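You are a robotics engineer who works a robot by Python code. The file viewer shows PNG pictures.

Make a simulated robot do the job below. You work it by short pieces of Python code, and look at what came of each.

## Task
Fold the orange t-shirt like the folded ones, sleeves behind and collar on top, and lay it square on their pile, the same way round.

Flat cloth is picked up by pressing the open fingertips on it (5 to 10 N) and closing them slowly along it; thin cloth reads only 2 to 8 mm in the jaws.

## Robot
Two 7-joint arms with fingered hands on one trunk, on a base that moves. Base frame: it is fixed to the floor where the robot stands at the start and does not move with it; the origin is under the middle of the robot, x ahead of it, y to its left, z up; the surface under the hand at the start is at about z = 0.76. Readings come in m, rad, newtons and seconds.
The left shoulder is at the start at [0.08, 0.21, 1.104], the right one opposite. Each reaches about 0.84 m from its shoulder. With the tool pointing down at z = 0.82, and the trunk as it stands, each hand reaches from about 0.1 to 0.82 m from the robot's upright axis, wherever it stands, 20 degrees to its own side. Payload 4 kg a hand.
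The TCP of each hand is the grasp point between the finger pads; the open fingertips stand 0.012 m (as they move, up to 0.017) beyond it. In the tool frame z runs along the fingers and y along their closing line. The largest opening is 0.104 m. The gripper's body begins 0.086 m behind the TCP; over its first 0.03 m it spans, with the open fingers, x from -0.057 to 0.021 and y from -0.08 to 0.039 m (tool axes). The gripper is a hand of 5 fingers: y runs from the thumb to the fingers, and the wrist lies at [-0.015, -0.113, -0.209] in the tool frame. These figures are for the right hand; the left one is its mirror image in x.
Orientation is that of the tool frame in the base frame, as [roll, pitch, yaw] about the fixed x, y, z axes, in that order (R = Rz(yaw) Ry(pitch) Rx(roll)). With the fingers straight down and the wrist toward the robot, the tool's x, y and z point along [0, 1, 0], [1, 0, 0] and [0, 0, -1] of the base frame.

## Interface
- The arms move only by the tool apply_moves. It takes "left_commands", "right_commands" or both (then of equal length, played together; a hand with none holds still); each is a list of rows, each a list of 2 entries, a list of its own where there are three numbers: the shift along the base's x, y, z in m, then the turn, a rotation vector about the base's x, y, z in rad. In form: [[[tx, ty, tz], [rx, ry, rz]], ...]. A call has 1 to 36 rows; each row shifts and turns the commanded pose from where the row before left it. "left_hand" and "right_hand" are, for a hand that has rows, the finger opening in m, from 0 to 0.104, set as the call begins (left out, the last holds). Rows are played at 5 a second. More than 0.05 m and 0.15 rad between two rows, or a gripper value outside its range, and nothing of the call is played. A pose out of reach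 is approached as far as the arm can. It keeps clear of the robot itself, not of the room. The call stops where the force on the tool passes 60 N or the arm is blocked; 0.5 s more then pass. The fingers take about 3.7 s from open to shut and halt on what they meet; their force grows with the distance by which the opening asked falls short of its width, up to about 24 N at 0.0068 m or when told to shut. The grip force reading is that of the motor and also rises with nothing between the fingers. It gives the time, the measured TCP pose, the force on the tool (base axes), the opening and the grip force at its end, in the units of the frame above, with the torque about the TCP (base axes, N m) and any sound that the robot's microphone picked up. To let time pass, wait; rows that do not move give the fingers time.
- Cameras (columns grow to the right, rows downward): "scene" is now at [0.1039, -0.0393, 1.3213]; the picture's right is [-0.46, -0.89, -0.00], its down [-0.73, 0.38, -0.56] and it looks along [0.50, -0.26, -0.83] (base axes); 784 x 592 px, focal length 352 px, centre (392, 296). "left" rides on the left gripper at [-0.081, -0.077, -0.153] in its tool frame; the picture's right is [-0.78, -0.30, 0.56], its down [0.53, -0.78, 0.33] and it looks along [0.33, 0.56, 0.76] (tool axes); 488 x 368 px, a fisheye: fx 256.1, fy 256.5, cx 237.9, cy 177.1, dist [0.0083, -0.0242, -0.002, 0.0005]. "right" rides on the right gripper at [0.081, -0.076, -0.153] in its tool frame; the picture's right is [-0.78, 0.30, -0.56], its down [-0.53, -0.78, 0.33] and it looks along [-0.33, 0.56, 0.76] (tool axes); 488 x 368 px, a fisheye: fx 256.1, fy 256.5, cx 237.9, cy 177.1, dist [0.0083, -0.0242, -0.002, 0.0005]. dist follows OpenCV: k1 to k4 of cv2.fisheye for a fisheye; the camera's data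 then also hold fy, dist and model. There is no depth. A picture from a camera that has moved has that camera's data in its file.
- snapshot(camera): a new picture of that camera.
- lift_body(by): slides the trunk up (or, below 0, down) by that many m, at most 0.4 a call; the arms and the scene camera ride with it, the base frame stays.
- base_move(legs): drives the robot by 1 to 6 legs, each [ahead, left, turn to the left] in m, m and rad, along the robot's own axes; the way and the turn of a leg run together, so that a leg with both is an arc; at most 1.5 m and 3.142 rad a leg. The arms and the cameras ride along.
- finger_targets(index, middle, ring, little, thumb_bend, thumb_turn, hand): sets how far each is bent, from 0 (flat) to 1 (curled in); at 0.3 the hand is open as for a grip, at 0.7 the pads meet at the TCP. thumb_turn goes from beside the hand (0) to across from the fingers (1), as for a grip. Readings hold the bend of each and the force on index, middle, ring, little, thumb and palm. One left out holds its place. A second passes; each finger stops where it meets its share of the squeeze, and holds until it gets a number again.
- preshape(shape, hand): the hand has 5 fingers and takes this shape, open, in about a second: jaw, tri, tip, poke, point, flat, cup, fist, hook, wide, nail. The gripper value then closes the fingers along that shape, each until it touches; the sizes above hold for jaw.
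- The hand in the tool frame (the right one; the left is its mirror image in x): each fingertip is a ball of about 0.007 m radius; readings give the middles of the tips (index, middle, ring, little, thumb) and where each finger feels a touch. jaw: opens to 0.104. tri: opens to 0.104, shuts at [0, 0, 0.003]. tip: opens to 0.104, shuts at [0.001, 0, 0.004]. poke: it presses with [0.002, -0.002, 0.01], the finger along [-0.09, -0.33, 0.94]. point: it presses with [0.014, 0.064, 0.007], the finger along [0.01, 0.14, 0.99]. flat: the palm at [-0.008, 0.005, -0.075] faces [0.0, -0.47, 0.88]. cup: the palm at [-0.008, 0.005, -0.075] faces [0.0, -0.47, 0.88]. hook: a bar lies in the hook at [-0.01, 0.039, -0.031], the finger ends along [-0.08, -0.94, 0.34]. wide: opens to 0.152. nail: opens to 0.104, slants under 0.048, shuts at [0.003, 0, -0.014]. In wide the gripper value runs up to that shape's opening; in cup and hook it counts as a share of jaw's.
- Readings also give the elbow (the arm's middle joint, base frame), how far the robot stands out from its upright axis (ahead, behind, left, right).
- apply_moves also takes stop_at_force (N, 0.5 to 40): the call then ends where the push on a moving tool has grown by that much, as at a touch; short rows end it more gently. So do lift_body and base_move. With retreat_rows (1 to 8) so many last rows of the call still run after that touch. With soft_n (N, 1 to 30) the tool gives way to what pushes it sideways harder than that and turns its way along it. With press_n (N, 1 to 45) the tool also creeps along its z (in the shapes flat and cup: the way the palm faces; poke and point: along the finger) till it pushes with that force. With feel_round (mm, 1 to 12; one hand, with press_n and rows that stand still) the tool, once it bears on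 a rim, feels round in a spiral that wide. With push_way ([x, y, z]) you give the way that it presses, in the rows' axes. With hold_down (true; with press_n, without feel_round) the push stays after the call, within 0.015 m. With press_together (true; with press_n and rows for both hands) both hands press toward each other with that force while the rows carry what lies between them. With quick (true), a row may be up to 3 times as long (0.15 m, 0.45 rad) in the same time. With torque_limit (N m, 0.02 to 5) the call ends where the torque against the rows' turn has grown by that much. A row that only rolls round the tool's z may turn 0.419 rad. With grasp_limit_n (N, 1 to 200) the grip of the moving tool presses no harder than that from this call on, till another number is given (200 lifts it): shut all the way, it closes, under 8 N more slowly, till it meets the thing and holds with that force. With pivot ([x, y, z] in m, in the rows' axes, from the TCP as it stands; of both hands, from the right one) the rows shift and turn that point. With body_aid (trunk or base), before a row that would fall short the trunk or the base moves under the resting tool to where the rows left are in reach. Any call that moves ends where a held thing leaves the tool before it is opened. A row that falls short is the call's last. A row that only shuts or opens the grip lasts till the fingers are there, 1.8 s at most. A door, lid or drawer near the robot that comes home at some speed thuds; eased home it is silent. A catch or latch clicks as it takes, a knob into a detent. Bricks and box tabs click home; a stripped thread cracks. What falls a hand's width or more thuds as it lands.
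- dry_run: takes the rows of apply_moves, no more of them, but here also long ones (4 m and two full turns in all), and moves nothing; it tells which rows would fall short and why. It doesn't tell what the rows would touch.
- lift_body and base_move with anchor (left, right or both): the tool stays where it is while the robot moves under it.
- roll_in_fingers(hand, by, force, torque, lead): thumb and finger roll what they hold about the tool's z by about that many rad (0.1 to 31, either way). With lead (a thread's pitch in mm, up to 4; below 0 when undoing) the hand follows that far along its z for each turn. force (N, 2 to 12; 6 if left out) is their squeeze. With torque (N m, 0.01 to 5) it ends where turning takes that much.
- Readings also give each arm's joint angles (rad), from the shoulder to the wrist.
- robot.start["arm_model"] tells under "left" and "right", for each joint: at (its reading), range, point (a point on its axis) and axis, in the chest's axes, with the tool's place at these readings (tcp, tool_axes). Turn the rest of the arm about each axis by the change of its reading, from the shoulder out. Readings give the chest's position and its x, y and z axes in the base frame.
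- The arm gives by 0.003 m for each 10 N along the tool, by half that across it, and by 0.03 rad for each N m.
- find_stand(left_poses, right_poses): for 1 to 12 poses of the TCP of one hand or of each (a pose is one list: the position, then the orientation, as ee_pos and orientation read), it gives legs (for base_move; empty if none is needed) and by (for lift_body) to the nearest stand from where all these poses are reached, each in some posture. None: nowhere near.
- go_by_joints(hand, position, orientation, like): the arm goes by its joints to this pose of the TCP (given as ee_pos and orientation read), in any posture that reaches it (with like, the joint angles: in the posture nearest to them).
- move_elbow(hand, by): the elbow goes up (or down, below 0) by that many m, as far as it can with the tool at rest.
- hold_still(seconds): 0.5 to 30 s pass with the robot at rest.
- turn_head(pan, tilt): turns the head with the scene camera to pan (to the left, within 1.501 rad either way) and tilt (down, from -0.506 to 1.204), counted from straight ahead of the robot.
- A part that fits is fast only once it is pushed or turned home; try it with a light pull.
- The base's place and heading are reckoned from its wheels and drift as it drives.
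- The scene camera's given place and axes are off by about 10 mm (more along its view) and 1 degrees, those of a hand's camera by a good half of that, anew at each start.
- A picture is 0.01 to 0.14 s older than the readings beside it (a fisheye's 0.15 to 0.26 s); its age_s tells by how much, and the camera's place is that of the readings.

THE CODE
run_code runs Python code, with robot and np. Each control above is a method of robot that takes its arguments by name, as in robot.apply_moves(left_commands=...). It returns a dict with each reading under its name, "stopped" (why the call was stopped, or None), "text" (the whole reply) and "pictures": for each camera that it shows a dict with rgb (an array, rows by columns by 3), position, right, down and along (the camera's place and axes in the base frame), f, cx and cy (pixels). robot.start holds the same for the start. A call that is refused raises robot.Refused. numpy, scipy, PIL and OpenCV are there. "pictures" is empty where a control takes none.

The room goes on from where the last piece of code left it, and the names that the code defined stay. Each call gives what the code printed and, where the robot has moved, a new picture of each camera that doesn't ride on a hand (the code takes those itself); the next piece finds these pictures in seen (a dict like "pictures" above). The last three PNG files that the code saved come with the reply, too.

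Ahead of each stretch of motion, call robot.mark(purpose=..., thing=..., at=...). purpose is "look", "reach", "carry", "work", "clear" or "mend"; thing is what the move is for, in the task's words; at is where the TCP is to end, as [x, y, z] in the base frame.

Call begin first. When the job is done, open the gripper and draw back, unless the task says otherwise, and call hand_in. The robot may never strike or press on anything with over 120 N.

Request:
begin()

```text
The code runs in /workdir/runs/start0.
time_s: 0.0
left_ee_pos: [0.547, 0.0945, 0.9832]
left_orientation: [-3.14, -0.002, 1.571]
left_force: [0.0, 0.0, 0.0]
left_ft_torque: [0.0, 0.0, 0.0]
left_grip_width: 0.1037
left_finger_force: 0.2
left_shape: jaw
left_bend: [0.3, 0.3, 0.3, 0.3, 0.3, 0.97]
left_finger forces: [0.0, 0.1, 0.0, 0.0, 0.0, 0.0]
left_fingertips: [[-0.0064, 0.0575, 0.0027], [0.0111, 0.0586, 0.0041], [0.0276, 0.0595, -0.0001], [0.0426, 0.0573, -0.019], [-0.0004, -0.0597, 0.0025]]
left_joint angles: [-0.871, 1.223, 0.833, 1.66, -0.885, -1.703, -0.375]
left_elbow: [0.247, -0.012, 0.99]
right_ee_pos: [0.4588, -0.3746, 1.0677]
right_orientation: [3.14, -0.002, 1.573]
right_force: [0.0, 0.0, 0.0]
right_ft_torque: [0.0, 0.0, 0.0]
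right_grip_width: 0.1037
right_finger_force: 0.0
right_shape: jaw
right_bend: [0.3, 0.3, 0.3, 0.3, 0.3, 0.97]
right_finger forces: [0.0, 0.1, 0.1, 0.0, 0.0, 0.0]
right_fingertips: [[0.0055, 0.058, 0.0031], [-0.011, 0.0595, 0.0041], [-0.0281, 0.0584, 0.0], [-0.0434, 0.0573, -0.0192], [-0.0001, -0.0589, 0.0025]]
right_joint angles: [1.281, 1.515, -0.819, 1.719, 1.372, -1.716, 0.321]
right_elbow: [0.152, -0.5, 1.074]
trunk travel left (down, up): [-0.479, 0.361]
robot x, y, heading: [0.0013, 0.0005, 0.002]
stands out: [0.62, 0.27, 0.3, 0.57]
chest position: [0.0027, -0.0018, 1.1044]
chest axes: [[1.0, 0.0, -0.0024], [0.0, 1.0, 0.0016], [0.0024, -0.0016, 1.0]]
head pan, tilt: [-0.483, 0.972]
at 0 s; pictures: scene
```

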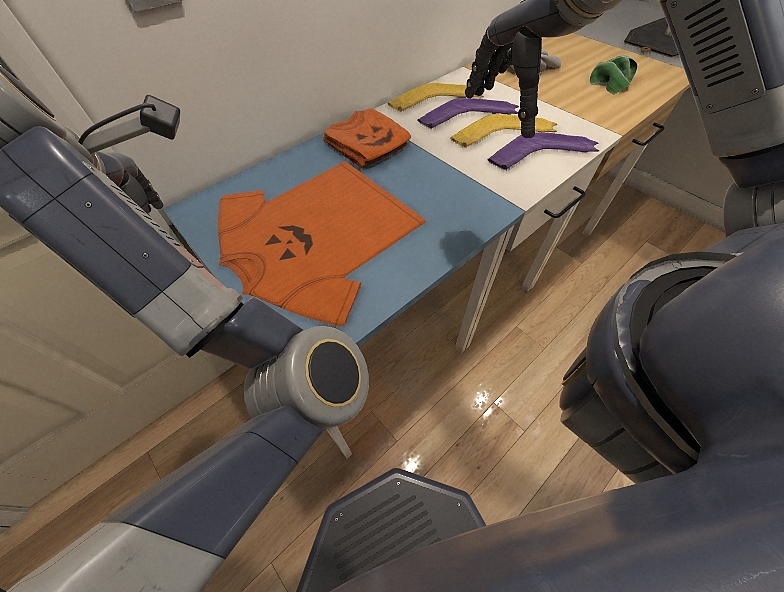

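```python
from PIL import Image
import cv2, json
def save(p,name,scale=1):
    im=Image.fromarray(p['rgb'])
    if scale!=1: im=im.resize((int(im.width*scale),int(im.height*scale)),Image.LANCZOS)
    im.save(name)
print(robot.start.keys())
S0=robot.start['pictures']['scene']
print({k:v for k,v in S0.items() if k!='rgb'})
r=robot.snapshot(camera='left'); L0=r['pictures']['left']
r=robot.snapshot(camera='right'); R0=r['pictures']['right']
print({k:v for k,v in L0.items() if k!='rgb'})
save(L0,'l.png',2);save(R0,'r.png',2)
Image.fromarray(S0['rgb'][60:380,140:540]).resize((1600,1280),Image.LANCZOS).save('s.png')
print(robot.start['arm_model'])
```

```text
dict_keys(['stopped', 'text', 'time_s', 'left_ee_pos', 'left_orientation', 'left_force', 'left_ft_torque', 'left_grip_width', 'left_finger_force', 'left_shape', 'left_bend', 'left_finger forces', 'left_fingertips', 'left_joint angles', 'left_elbow', 'right_ee_pos', 'right_orientation', 'right_force', 'right_ft_torque', 'right_grip_width', 'right_finger_force', 'right_shape', 'right_bend', 'right_finger forces', 'right_fingertips', 'right_joint angles', 'right_elbow', 'trunk travel left (down, up)', 'robot x, y, heading', 'stands out', 'chest position', 'chest axes', 'head pan, tilt', 'pictures', 'arm_model'])
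{'position': array([ 0.1039, -0.0393,  1.3213]), 'right': array([-4.644e-01, -8.856e-01, -3.000e-04]), 'down': array([-0.733 ,  0.3846, -0.5611]), 'along': array([ 0.497 , -0.2604, -0.8278]), 'f': 352.0, 'cx': 392.0, 'cy': 296.0, 'age_s': 0.029}
{'position': array([0.4708, 0.0125, 1.1364]), 'right': array([-0.2977, -0.7746, -0.5581]), 'down': array([-0.7773,  0.5361, -0.3294]), 'along': array([ 0.5542,  0.3357, -0.7617]), 'f': 256.1, 'cx': 237.9, 'cy': 177.1, 'fy': 256.5, 'dist': array([ 0.0083, -0.0242, -0.002 ,  0.0005]), 'model': 'fisheye', 'age_s': 0.185}
{'left': {'at': [-0.87109, 1.22295, 0.83182, 1.66051, -0.88506, -1.70309, -0.37559], 'range': [[-1.8675, 1.8675], [-1.15192, 2.16421], [-2.56563, 2.56563], [0.03491, 2.56563], [-2.86234, 2.86234], [-2.00713, 2.00713], [-3.00197, 3.00197]], 'point': [[0.0772, 0.2119, 0.0699], [0.0773, 0.2118, -0.0001], [0.1319, 0.147, -0.0305], [0.245, -0.0102, -0.1142], [0.2945, 0.0387, -0.045], [0.428, 0.1131, 0.09], [0.4704, 0.113, 0.0343]], 'axis': [[-0.0024, 0.0016, 1.0], [-0.765, -0.644, -0.0008], [-0.6063, 0.7198, 0.3382], [-0.3547, -0.6254, 0.6951], [-0.6546, -0.3647, -0.6622], [0.2921, -0.9299, 0.2235], [-0.6048, 0.0014, 0.7964]], 'slides': [False, False, False, False, False, False, False], 'tcp': [0.5423, 0.0977, -0.1187], 'tool_axes': [[0.0, 1.0, -0.0018], [1.0, 0.0, 0.0037], [0.0037, -0.0018, -1.0]]}, 'right': {'at': [1.2802, 1.51564, -0.81856, 1.71915, 1.37113, -1.71496, 0.32114], 'range': [[-1.8675, 1.8675], [-1.15192, 2.16421], [-2.56563, 2.56563], [0.03491, 2.56563], [-2.86234, 2.86234], [-2.00713, 2.00713], [-3.00197, 3.00197]], 'point': [[0.0772, -0.2081, 0.0706], [0.0773, -0.2082, 0.0006], [0.1031, -0.2943, -0.0041], [0.149, -0.4987, -0.0289], [0.2045, -0.4502, 0.0358], [0.3388, -0.3862, 0.1753], [0.3813, -0.3861,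 0.1197]], 'axis': [[0.0024, -0.0016, -1.0], [-0.9581, -0.2865, -0.0018], [0.2861, -0.9567, -0.0528], [-0.6448, -0.2331, 0.7279], [0.6586, 0.3138, 0.6839], [0.2522, -0.9484, 0.1922], [0.6069, 0.0003, -0.7948]], 'slides': [False, False, False, False, False, False, False], 'tcp': [0.4536, -0.3711, -0.0332], 'tool_axes': [[-0.0014, 1.0, -0.0007], [1.0, 0.0014, 0.0064], [0.0064, -0.0007, -1.0]]}}
at 0 s; pictures: l.png, r.png, s.png
```

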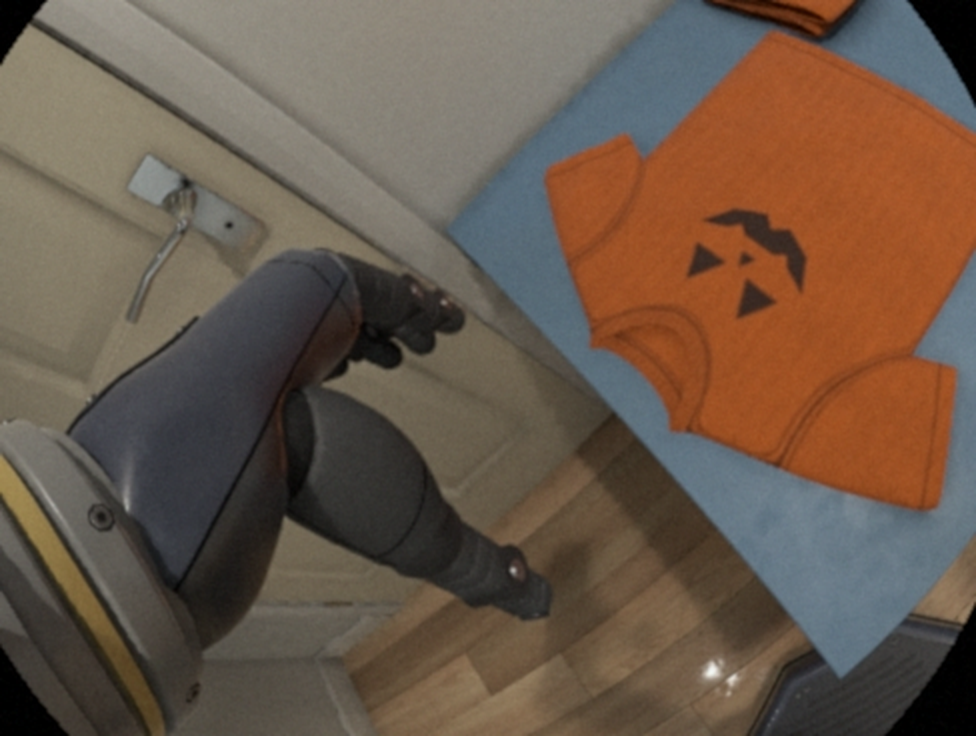

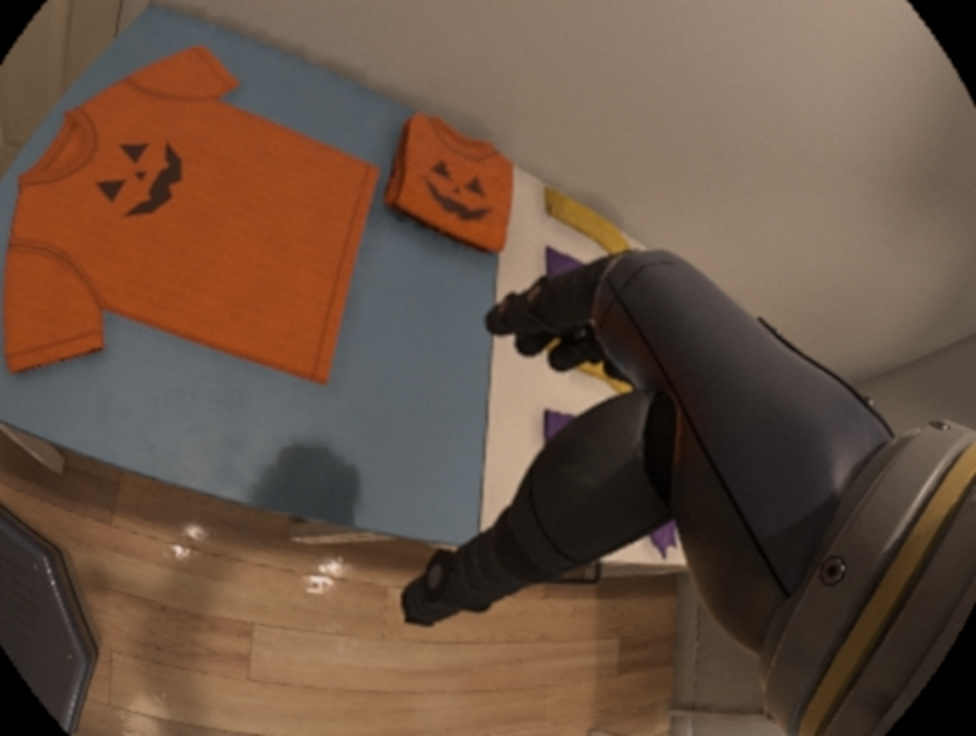

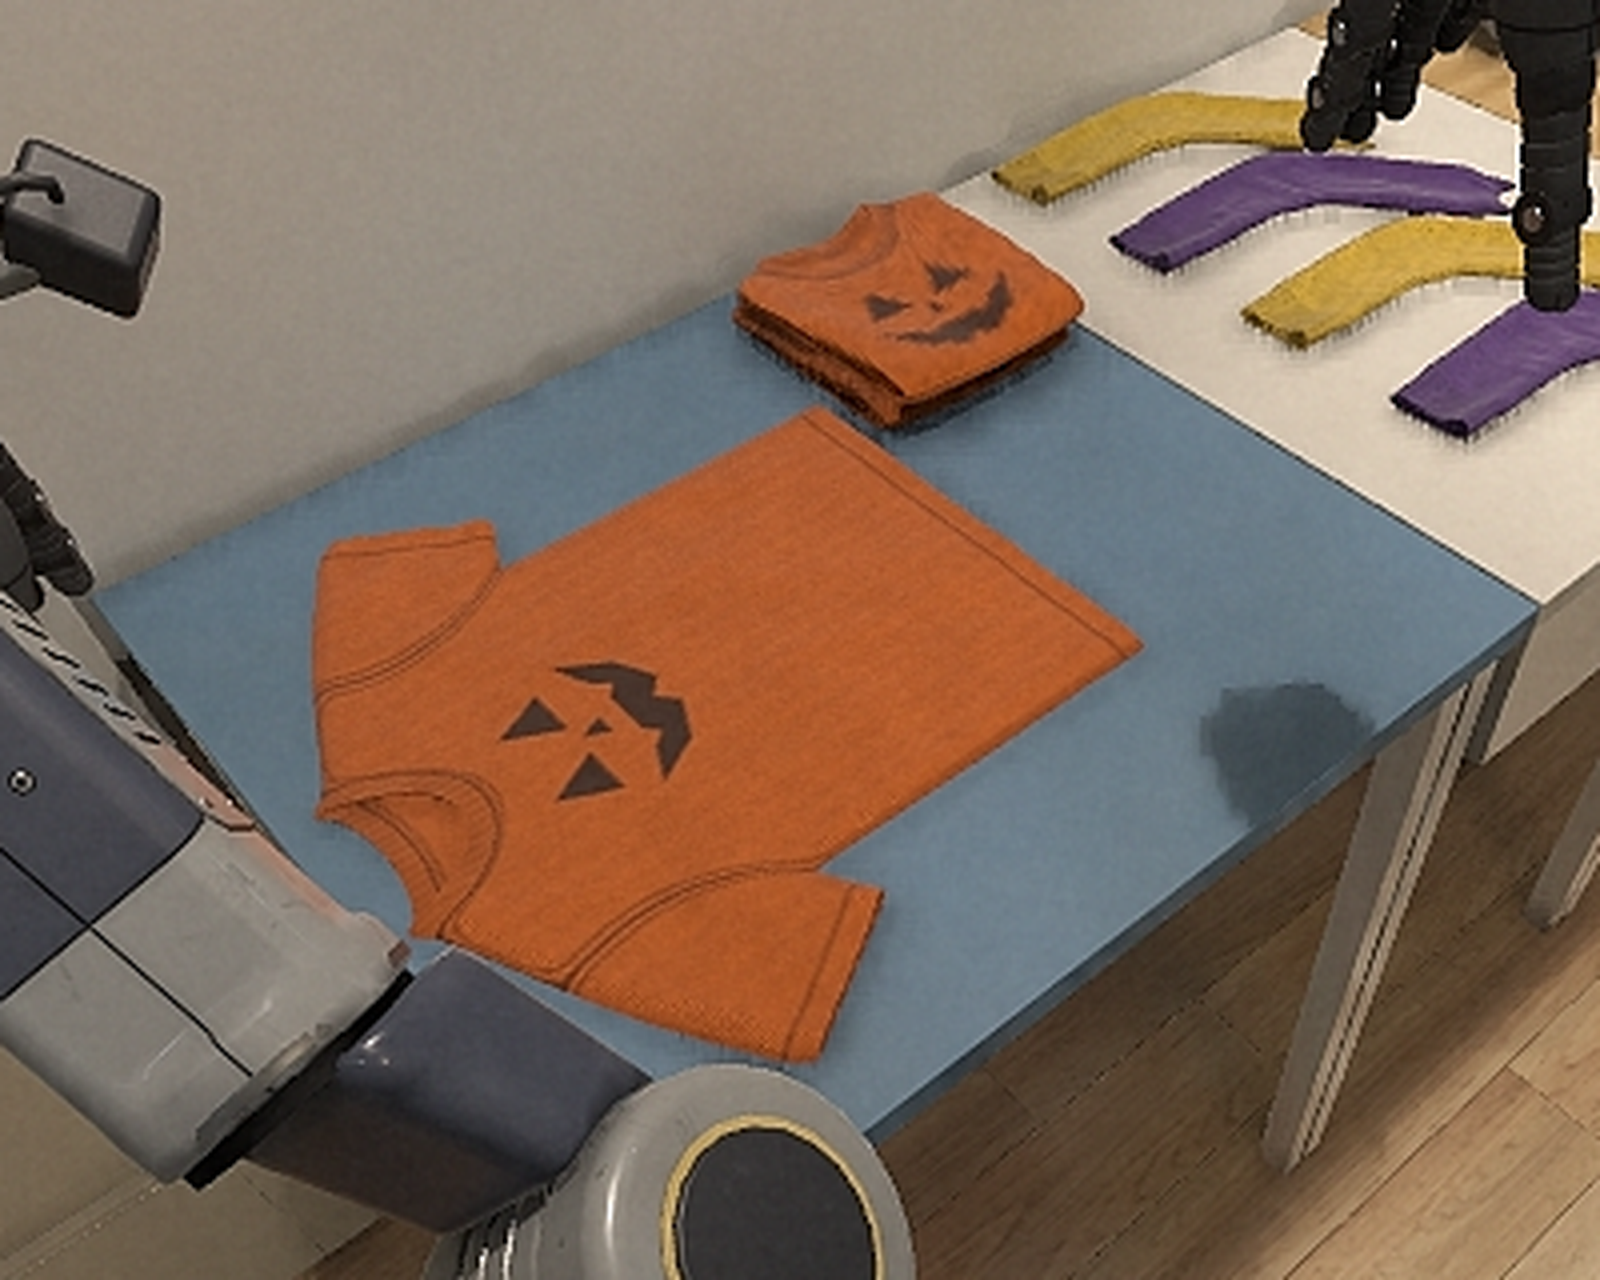

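```python
def ray(p,u,v):
    if p.get('model')=='fisheye':
        K=np.array([[p['f'],0,p['cx']],[0,p['fy'],p['cy']],[0,0,1]])
        x,y=cv2.fisheye.undistortPoints(np.array([[[u,v]]],float),K,np.array(p['dist'],float))[0,0]
    else:
        x=(u-p['cx'])/p['f'];y=(v-p['cy'])/p['f']
    d=p['right']*x+p['down']*y+p['along']
    return d/np.linalg.norm(d)
def hit(p,u,v,z):
    d=ray(p,u,v);t=(z-p['position'][2])/d[2]
    return p['position']+t*d
def proj(p,P):
    P=np.asarray(P,float); sh=P.shape[:-1]
    D=P.reshape(-1,3)-p['position']
    x=D@p['right'];y=D@p['down'];z=D@p['along']
    if p.get('model')=='fisheye':
        r=np.hypot(x,y)+1e-12;th=np.arctan2(r,z);k=p['dist']
        td=th*(1+k[0]*th**2+k[1]*th**4+k[2]*th**6+k[3]*th**8)
        u=p['f']*td*x/r+p['cx'];v=p['fy']*td*y/r+p['cy']
        u[th>1.4]=-1e4
    else:
        u=p['f']*x/z+p['cx'];v=p['f']*y/z+p['cy']; u[z<=0]=-1e4
    return np.stack([u,v],-1).reshape(sh+(2,))
def tri(obs):
    A=np.zeros((3,3));b=np.zeros(3)
    for p,u,v in obs:
        d=ray(p,u,v);M=np.eye(3)-np.outer(d,d);A+=M;b+=M@p['position']
    X=np.linalg.solve(A,b)
    return X,[np.round(np.linalg.norm(np.cross(X-p['position'],ray(p,u,v))),4) for p,u,v in obs]
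from PIL import ImageDraw
def ortho(p,z,name=None,xr=(0.2,0.85),yr=(-0.6,0.15),res=0.0006,grid=0.05,marks=()):
    xs=np.arange(xr[1],xr[0],-res);ys=np.arange(yr[1],yr[0],-res)
    X,Y=np.meshgrid(xs,ys,indexing='ij')
    uv=proj(p,np.stack([X,Y,np.full_like(X,z)],-1)).astype(np.float32)
    im=Image.fromarray(cv2.remap(p['rgb'],uv[...,0],uv[...,1],cv2.INTER_CUBIC))
    d=ImageDraw.Draw(im,'RGBA')
    if grid:
        for x in np.arange(np.ceil(xr[0]/grid)*grid,xr[1],grid):
            r=(xr[1]-x)/res;d.line([(0,r),(im.width,r)],fill=(255,255,255,70));d.text((2,r),'%.2f'%x,fill=(255,255,0,255))
        for y in np.arange(np.ceil(yr[0]/grid)*grid,yr[1],grid):
            c=(yr[1]-y)/res;d.line([(c,0),(c,im.height)],fill=(255,255,255,70));d.text((c+2,2),'%.2f'%y,fill=(255,255,0,255))
    for m in marks:
        c=(yr[1]-m[1])/res;r=(xr[1]-m[0])/res
        d.ellipse([c-3,r-3,c+3,r+3],fill=(0,255,0,255))
    if name: im.save(name)
    return im
s=lambda u,v:(S0,140+(u+.5)/4-.5,60+(v+.5)/4-.5)
l=lambda u,v:(L0,(u+.5)/2-.5,(v+.5)/2-.5)
rr=lambda u,v:(R0,(u+.5)/2-.5,(v+.5)/2-.5)
for n,o in dict(nose=[s(598,728),l(746,258),rr(140,176)],hemfar=[s(812,405),l(773,31),rr(378,167)],hemnear=[s(1143,646),rr(326,383)],
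  slfar_top=[s(325,543),l(545,172),rr(203,45)],slfar_bot=[s(490,519),l(628,133),rr(239,85)],slnear_top=[s(817,1060),l(938,509),rr(10,373)],slnear_bot=[s(884,888),l(956,366),rr(103,348)],
  tablefl=[s(95,597),l(447,232),rr(150,6)],tablenr=[s(1538,604),rr(480,538)],pileNL=[s(915,397),rr(397,202)],pileNR=[s(1084,305),rr(502,250)],pileFR=[s(932,192),rr(513,165)],pileFL=[s(740,285),rr(411,118)]).items():
    X,e=tri(o);print(n,np.round(X,4),e)
ortho(S0,0.76,'s.png');ortho(L0,0.76,'l.png');ortho(R0,0.76,'r.png')
```

```text
nose [ 0.6557 -0.075   0.7768] [np.float64(0.0096), np.float64(0.0079), np.float64(0.0048)]
hemfar [ 0.8513 -0.2791  0.7811] [np.float64(0.0111), np.float64(0.0059), np.float64(0.0056)]
hemnear [ 0.5686 -0.3561  0.7886] [np.float64(0.0073), np.float64(0.0073)]
slfar_top [0.8599 0.0179 0.7837] [np.float64(0.0089), np.float64(0.0083), np.float64(0.0018)]
slfar_bot [ 0.8335 -0.0709  0.7852] [np.float64(0.0097), np.float64(0.0084), np.float64(0.0034)]
slnear_top [ 0.4217 -0.0985  0.7685] [np.float64(0.0092), np.float64(0.0066), np.float64(0.0045)]
slnear_bot [ 0.4931 -0.1643  0.7714] [np.float64(0.0096), np.float64(0.0067), np.float64(0.0055)]
tablefl [0.8686 0.1378 0.7889] [np.float64(0.0074), np.float64(0.0092), np.float64(0.0025)]
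tablenr [ 0.5153 -0.5842  0.7606] [np.float64(0.0118), np.float64(0.0118)]
pileNL [ 0.7581 -0.3172  0.8382] [np.float64(0.0059), np.float64(0.0059)]
pileNR [ 0.7931 -0.4452  0.8395] [np.float64(0.0074), np.float64(0.0074)]
pileFR [ 0.9125 -0.4057  0.8601] [np.float64(0.0046), np.float64(0.0046)]
pileFL [ 0.8921 -0.2694  0.8426] [np.float64(0.0001), np.float64(0.0001)]
at 0 s; pictures: s.png, l.png, r.png
```

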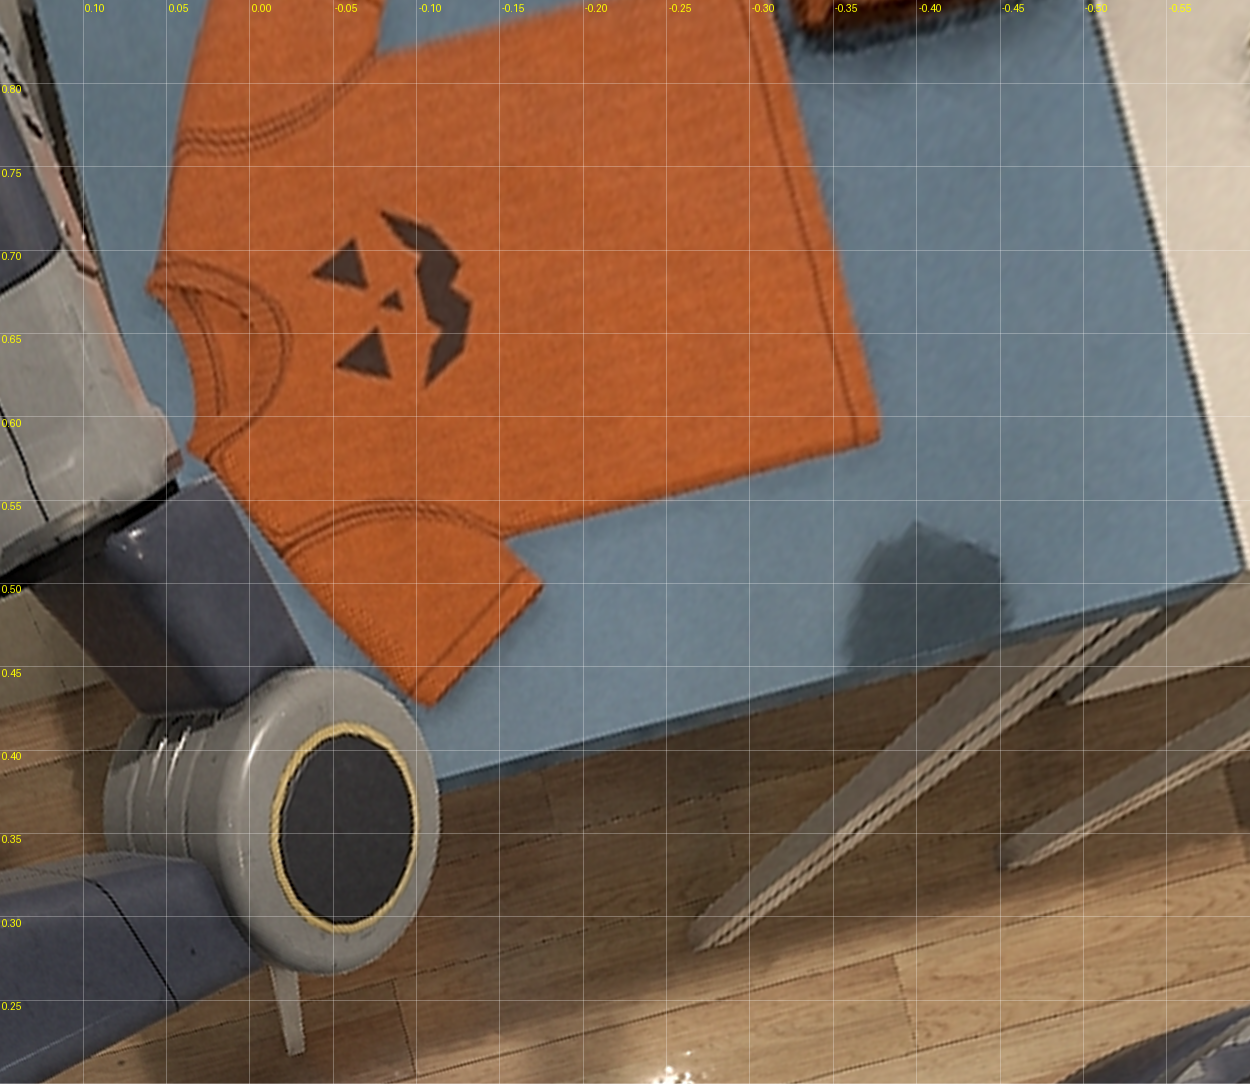

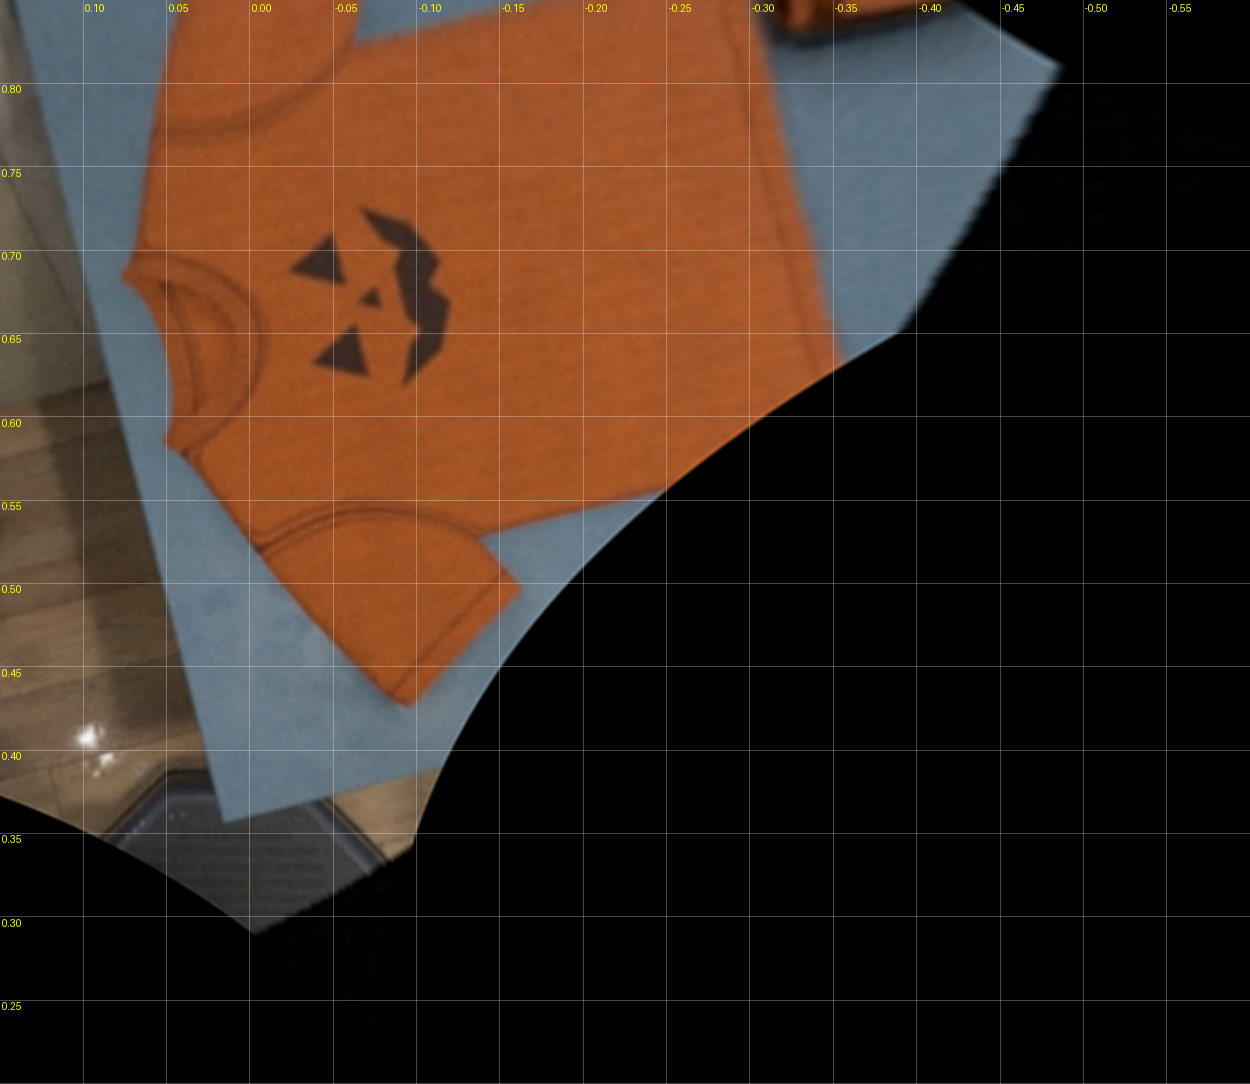

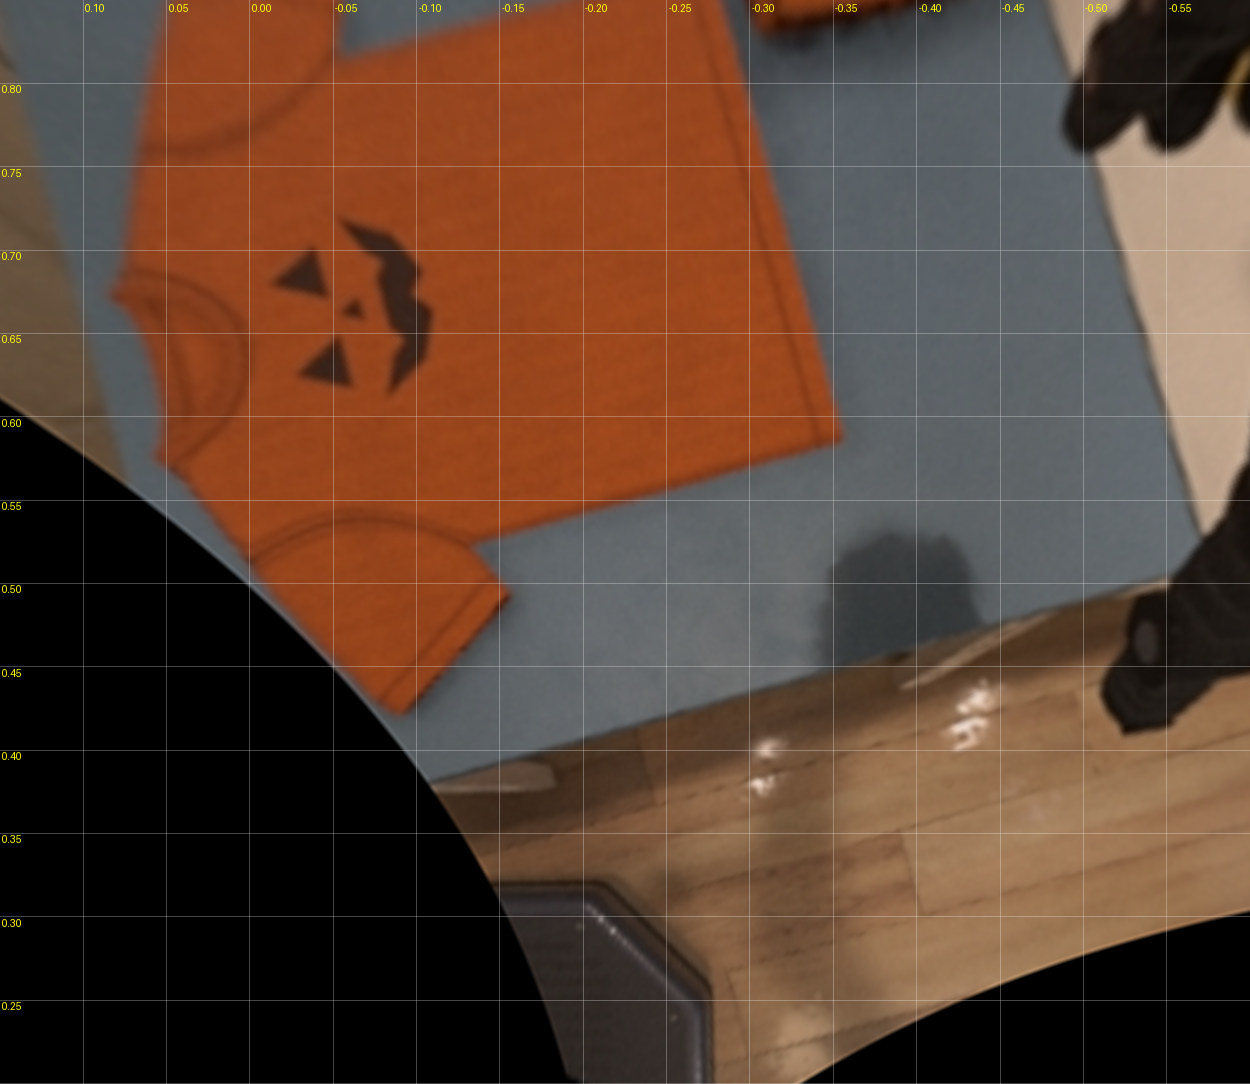

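```python
TH=np.radians(14.0)
EA=np.array([np.cos(TH),np.sin(TH),0]);EB=np.array([-np.sin(TH),np.cos(TH),0]);EZ=np.array([0,0,1.])
def T2B(a,b,z): return a*EA+b*EB+z*EZ
def B2T(P): P=np.asarray(P);return np.array([P@EA,P@EB,P[2]])
def orthoT(p,z,name=None,ar=(0.3,0.95),br=(-0.8,0.0),res=0.0006,grid=0.05,marks=()):
    xs=np.arange(ar[1],ar[0],-res);ys=np.arange(br[1],br[0],-res)
    X,Y=np.meshgrid(xs,ys,indexing='ij')
    uv=proj(p,X[...,None]*EA+Y[...,None]*EB+z*EZ).astype(np.float32)
    im=Image.fromarray(cv2.remap(p['rgb'],uv[...,0],uv[...,1],cv2.INTER_CUBIC))
    d=ImageDraw.Draw(im,'RGBA')
    if grid:
        for x in np.arange(np.ceil(ar[0]/grid)*grid,ar[1],grid):
            r=(ar[1]-x)/res;d.line([(0,r),(im.width,r)],fill=(255,255,255,70));d.text((2,r),'%.2f'%x,fill=(255,255,0,255))
        for y in np.arange(np.ceil(br[0]/grid)*grid,br[1],grid):
            c=(br[1]-y)/res;d.line([(c,0),(c,im.height)],fill=(255,255,255,70));d.text((c+2,2),'%.2f'%y,fill=(255,255,0,255))
    for m in marks:
        c=(br[1]-m[1])/res;r=(ar[1]-m[0])/res
        d.ellipse([c-3,r-3,c+3,r+3],fill=(0,255,0,255))
    if name: im.save(name)
    return im
orthoT(S0,0.765,'s.png');orthoT(R0,0.765,'r.png')
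a=Image.fromarray(S0['rgb'][100:175,315:420]).resize((1050,750),Image.BICUBIC)
b=Image.fromarray(R0['rgb'][50:135,180:270]).resize((794,750),Image.BICUBIC)
c=Image.new('RGB',(1844,750));c.paste(a,(0,0));c.paste(b,(1050,0));c.save('l.png')
```

```text
at 0 s; pictures: s.png, r.png, l.png
```

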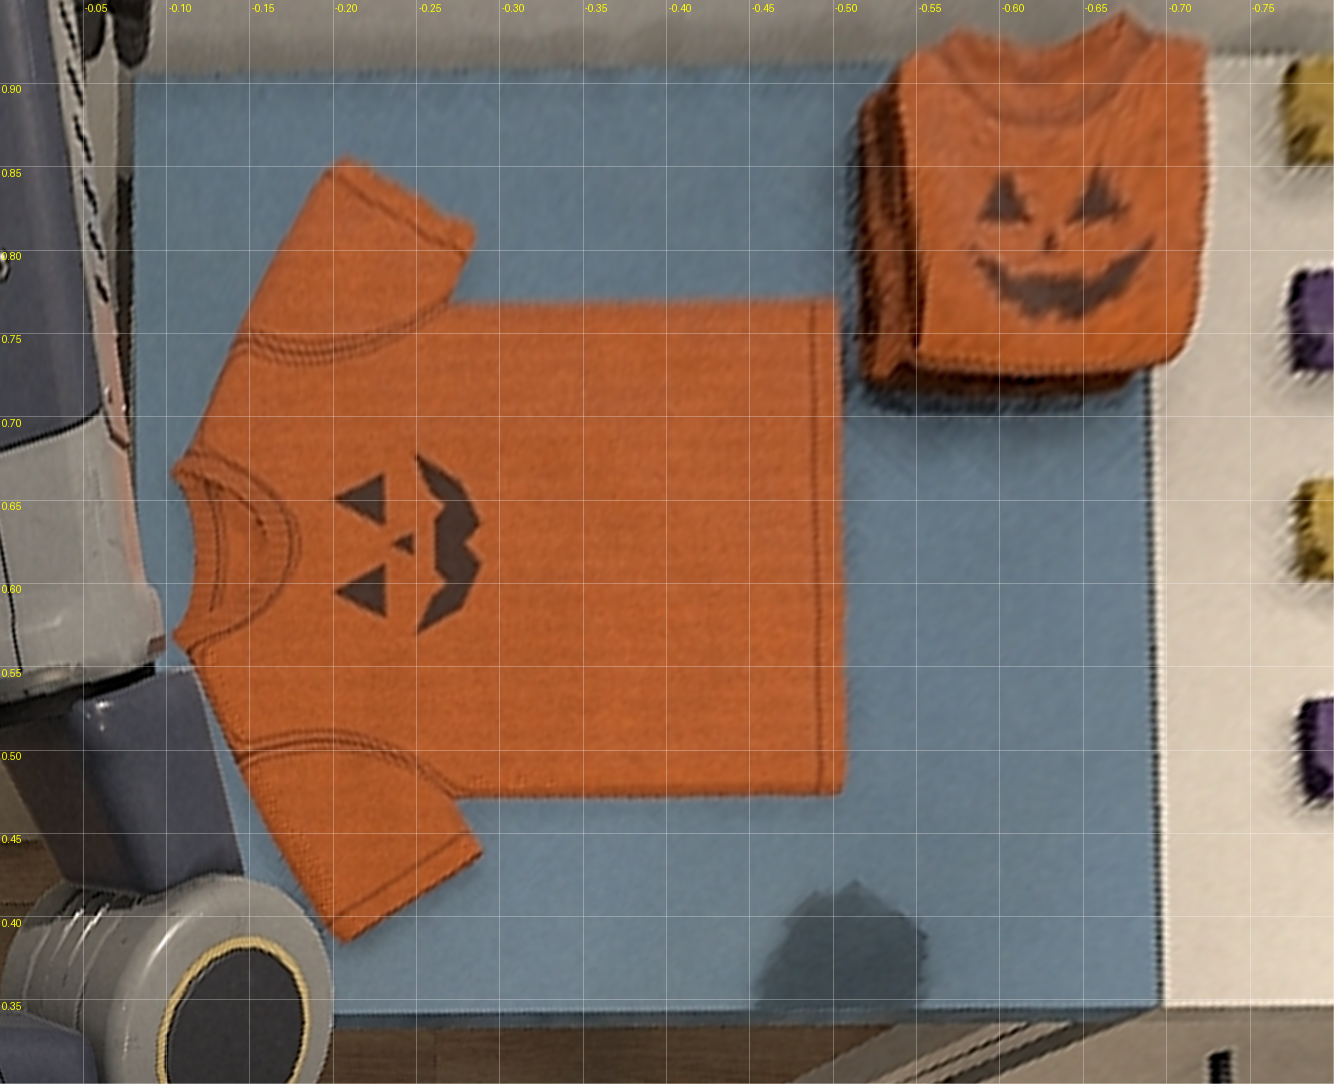

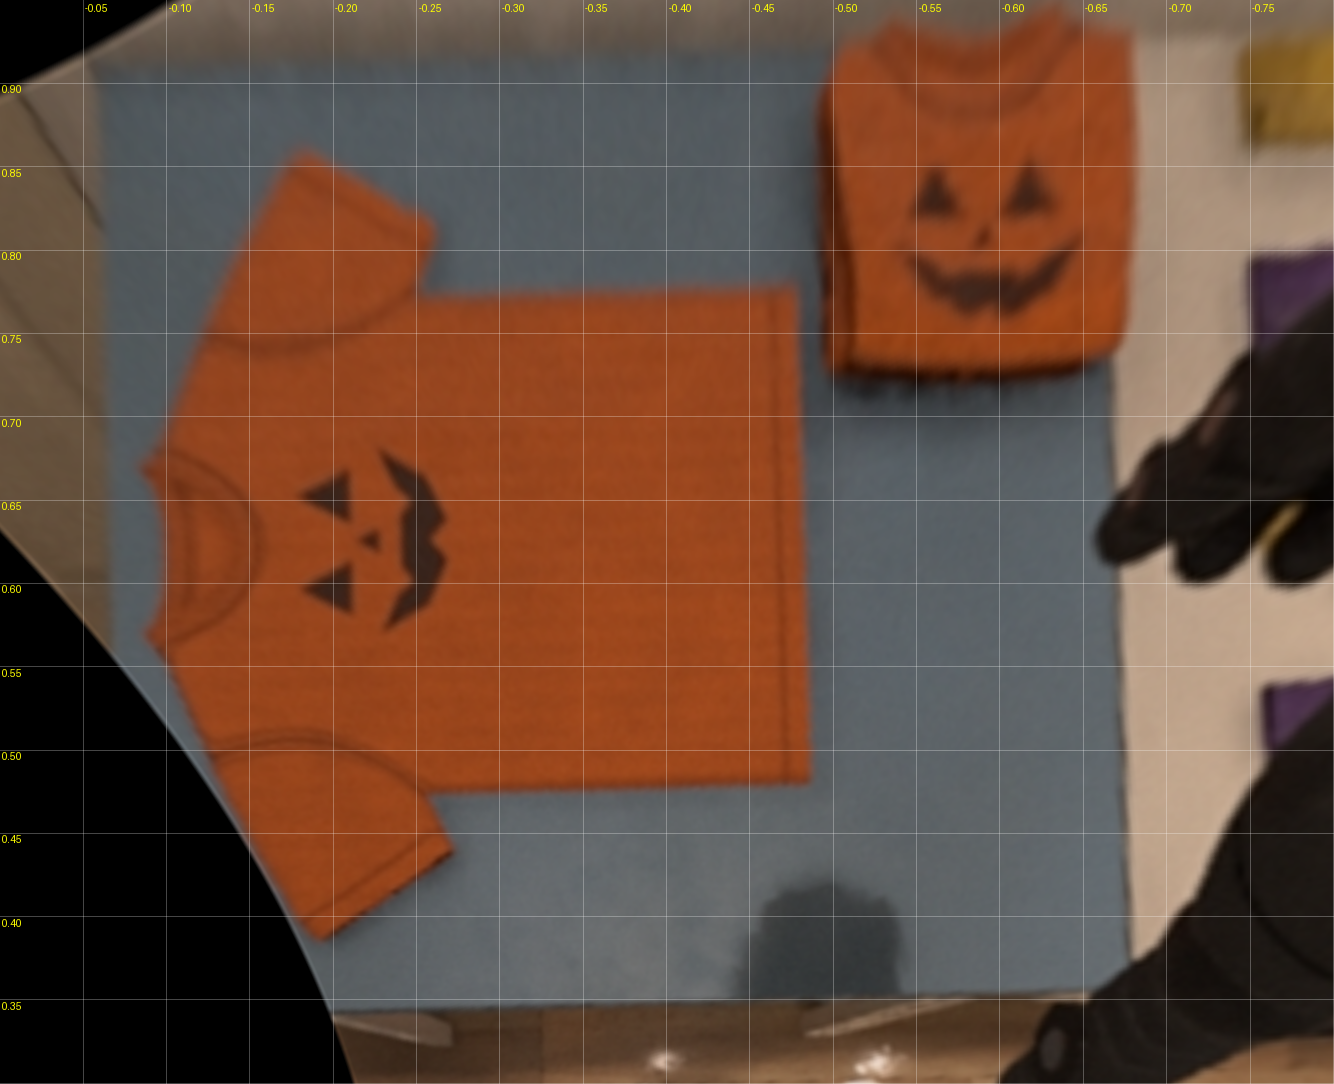

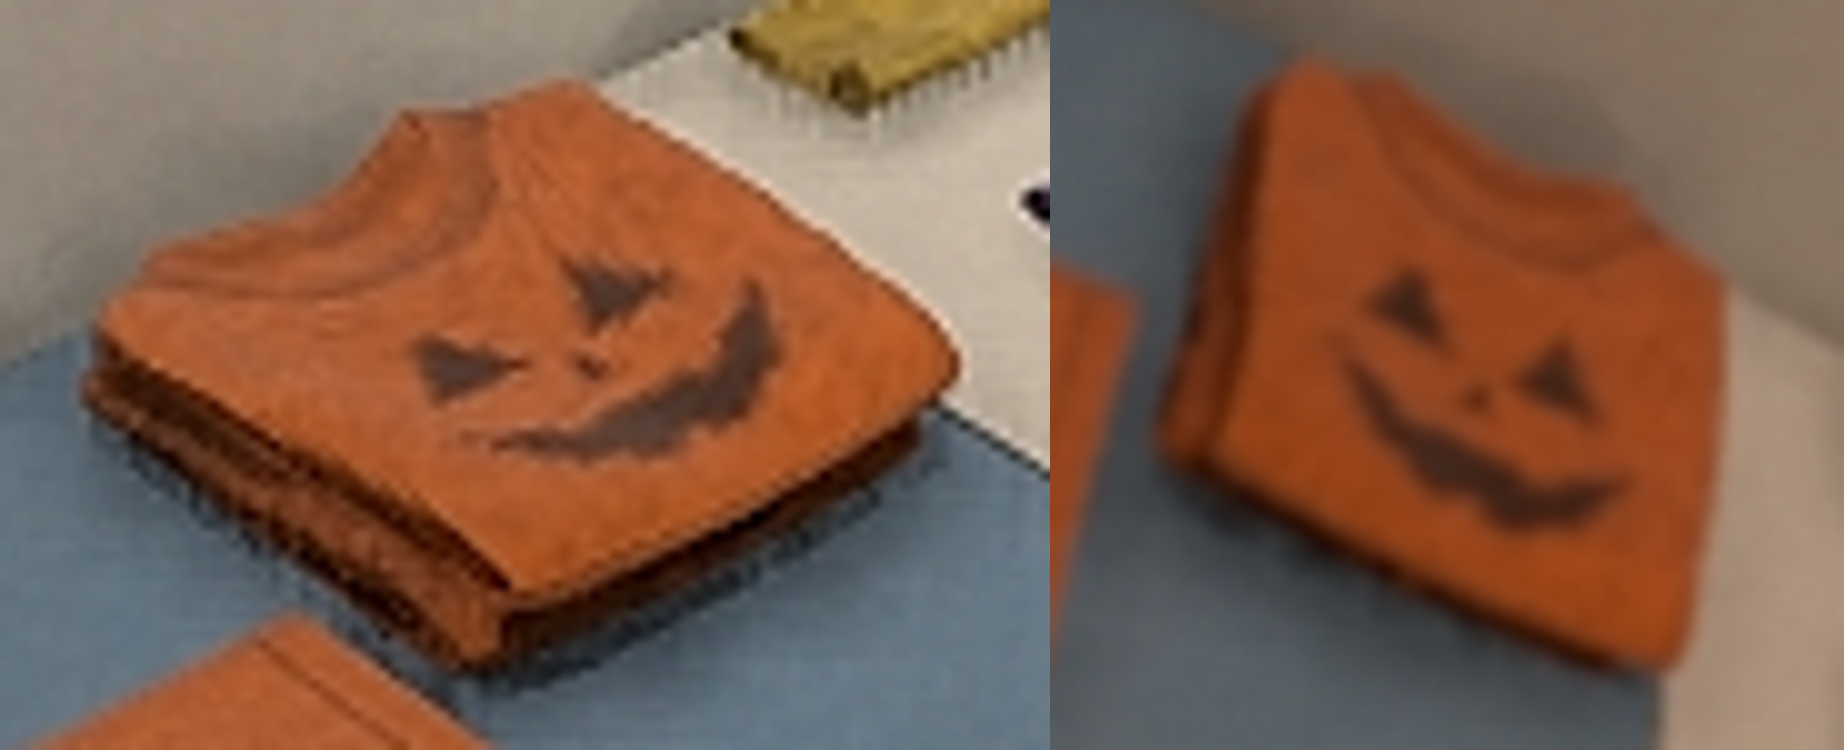

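```python
import time
from scipy.spatial.transform import Rotation as Rot
from scipy.optimize import least_squares
for n,(u,v) in dict(legR=(462,351),legL=(349,457),leg2=(527,292),leg3=(589,234)).items():
    print(n,np.round(B2T(hit(S0,u,v,0)),3))
for z in (0.1,0.2,0.25,0.3):
    print(z,[np.round(hit(S0,u,v,z)[:2],3) for u,v in [(395,468),(468,491),(327,505),(486,524)]],[np.round(hit(*rr(u,v),z)[:2],3) for u,v in [(58,548),(98,655)]],[np.round(hit(*l(u,v),z)[:2],3) for u,v in [(790,657),(908,615)]])
AM=robot.start['arm_model']
def fk(side,q):
    m=AM[side];R=np.eye(3);t=np.zeros(3);pts=[]
    for i in range(7):
        p=np.array(m['point'][i]);ax=np.array(m['axis'][i]);ax=ax/np.linalg.norm(ax)
        pts.append(R@p+t)
        Ri=Rot.from_rotvec(ax*(q[i]-m['at'][i])).as_matrix()
        t=R@(p-Ri@p)+t;R=R@Ri
    return R@np.array(m['tcp'])+t,R@np.array(m['tool_axes']).T,pts
print(robot.start['text'][:300])
print([x for x in dir(robot) if not x.startswith('_')])
Image.fromarray(S0['rgb']).resize((1568,1184),Image.LANCZOS).save('s.png')
```

```text
legR [ 0.366 -0.692  0.   ]
legL [ 0.357 -0.1    0.   ]
leg2 [ 0.367 -1.134  0.   ]
leg3 [ 0.374 -1.672  0.   ]
0.1 [array([ 0.253, -0.128]), array([ 0.094, -0.295]), array([0.259, 0.099]), array([-0.   , -0.293])] [array([ 0.236, -0.09 ]), array([ 0.077, -0.252])] [array([0.252, 0.096]), array([ 0.196, -0.145])]
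0.2 [array([ 0.241, -0.121]), array([ 0.095, -0.274]), array([0.246, 0.088]), array([ 0.008, -0.273])] [array([ 0.249, -0.108]), array([ 0.104, -0.256])] [array([0.273, 0.088]), array([ 0.223, -0.129])]
0.25 [array([ 0.235, -0.117]), array([ 0.095, -0.264]), array([0.24 , 0.082]), array([ 0.012, -0.262])] [array([ 0.255, -0.118]), array([ 0.118, -0.258])] [array([0.283, 0.084]), array([ 0.236, -0.122])]
0.3 [array([ 0.229, -0.113]), array([ 0.096, -0.253]), array([0.234, 0.076]), array([ 0.017, -0.252])] [array([ 0.262, -0.127]), array([ 0.131, -0.26 ])] [array([0.294, 0.08 ]), array([ 0.249, -0.114])]
time_s: 0.0
left_ee_pos: [0.547, 0.0945, 0.9832]
left_orientation: [-3.14, -0.002, 1.571]
left_force: [0.0, 0.0, 0.0]
left_ft_torque: [0.0, 0.0, 0.0]
left_grip_width: 0.1037
left_finger_force: 0.2
left_shape: jaw
left_bend: [0.3, 0.3, 0.3, 0.3, 0.3, 0.97]
left_finger forces: [0.0, 0.1, 0.0, 0.0, 0.0
['Refused', 'start']
at 0 s; pictures: s.png
```

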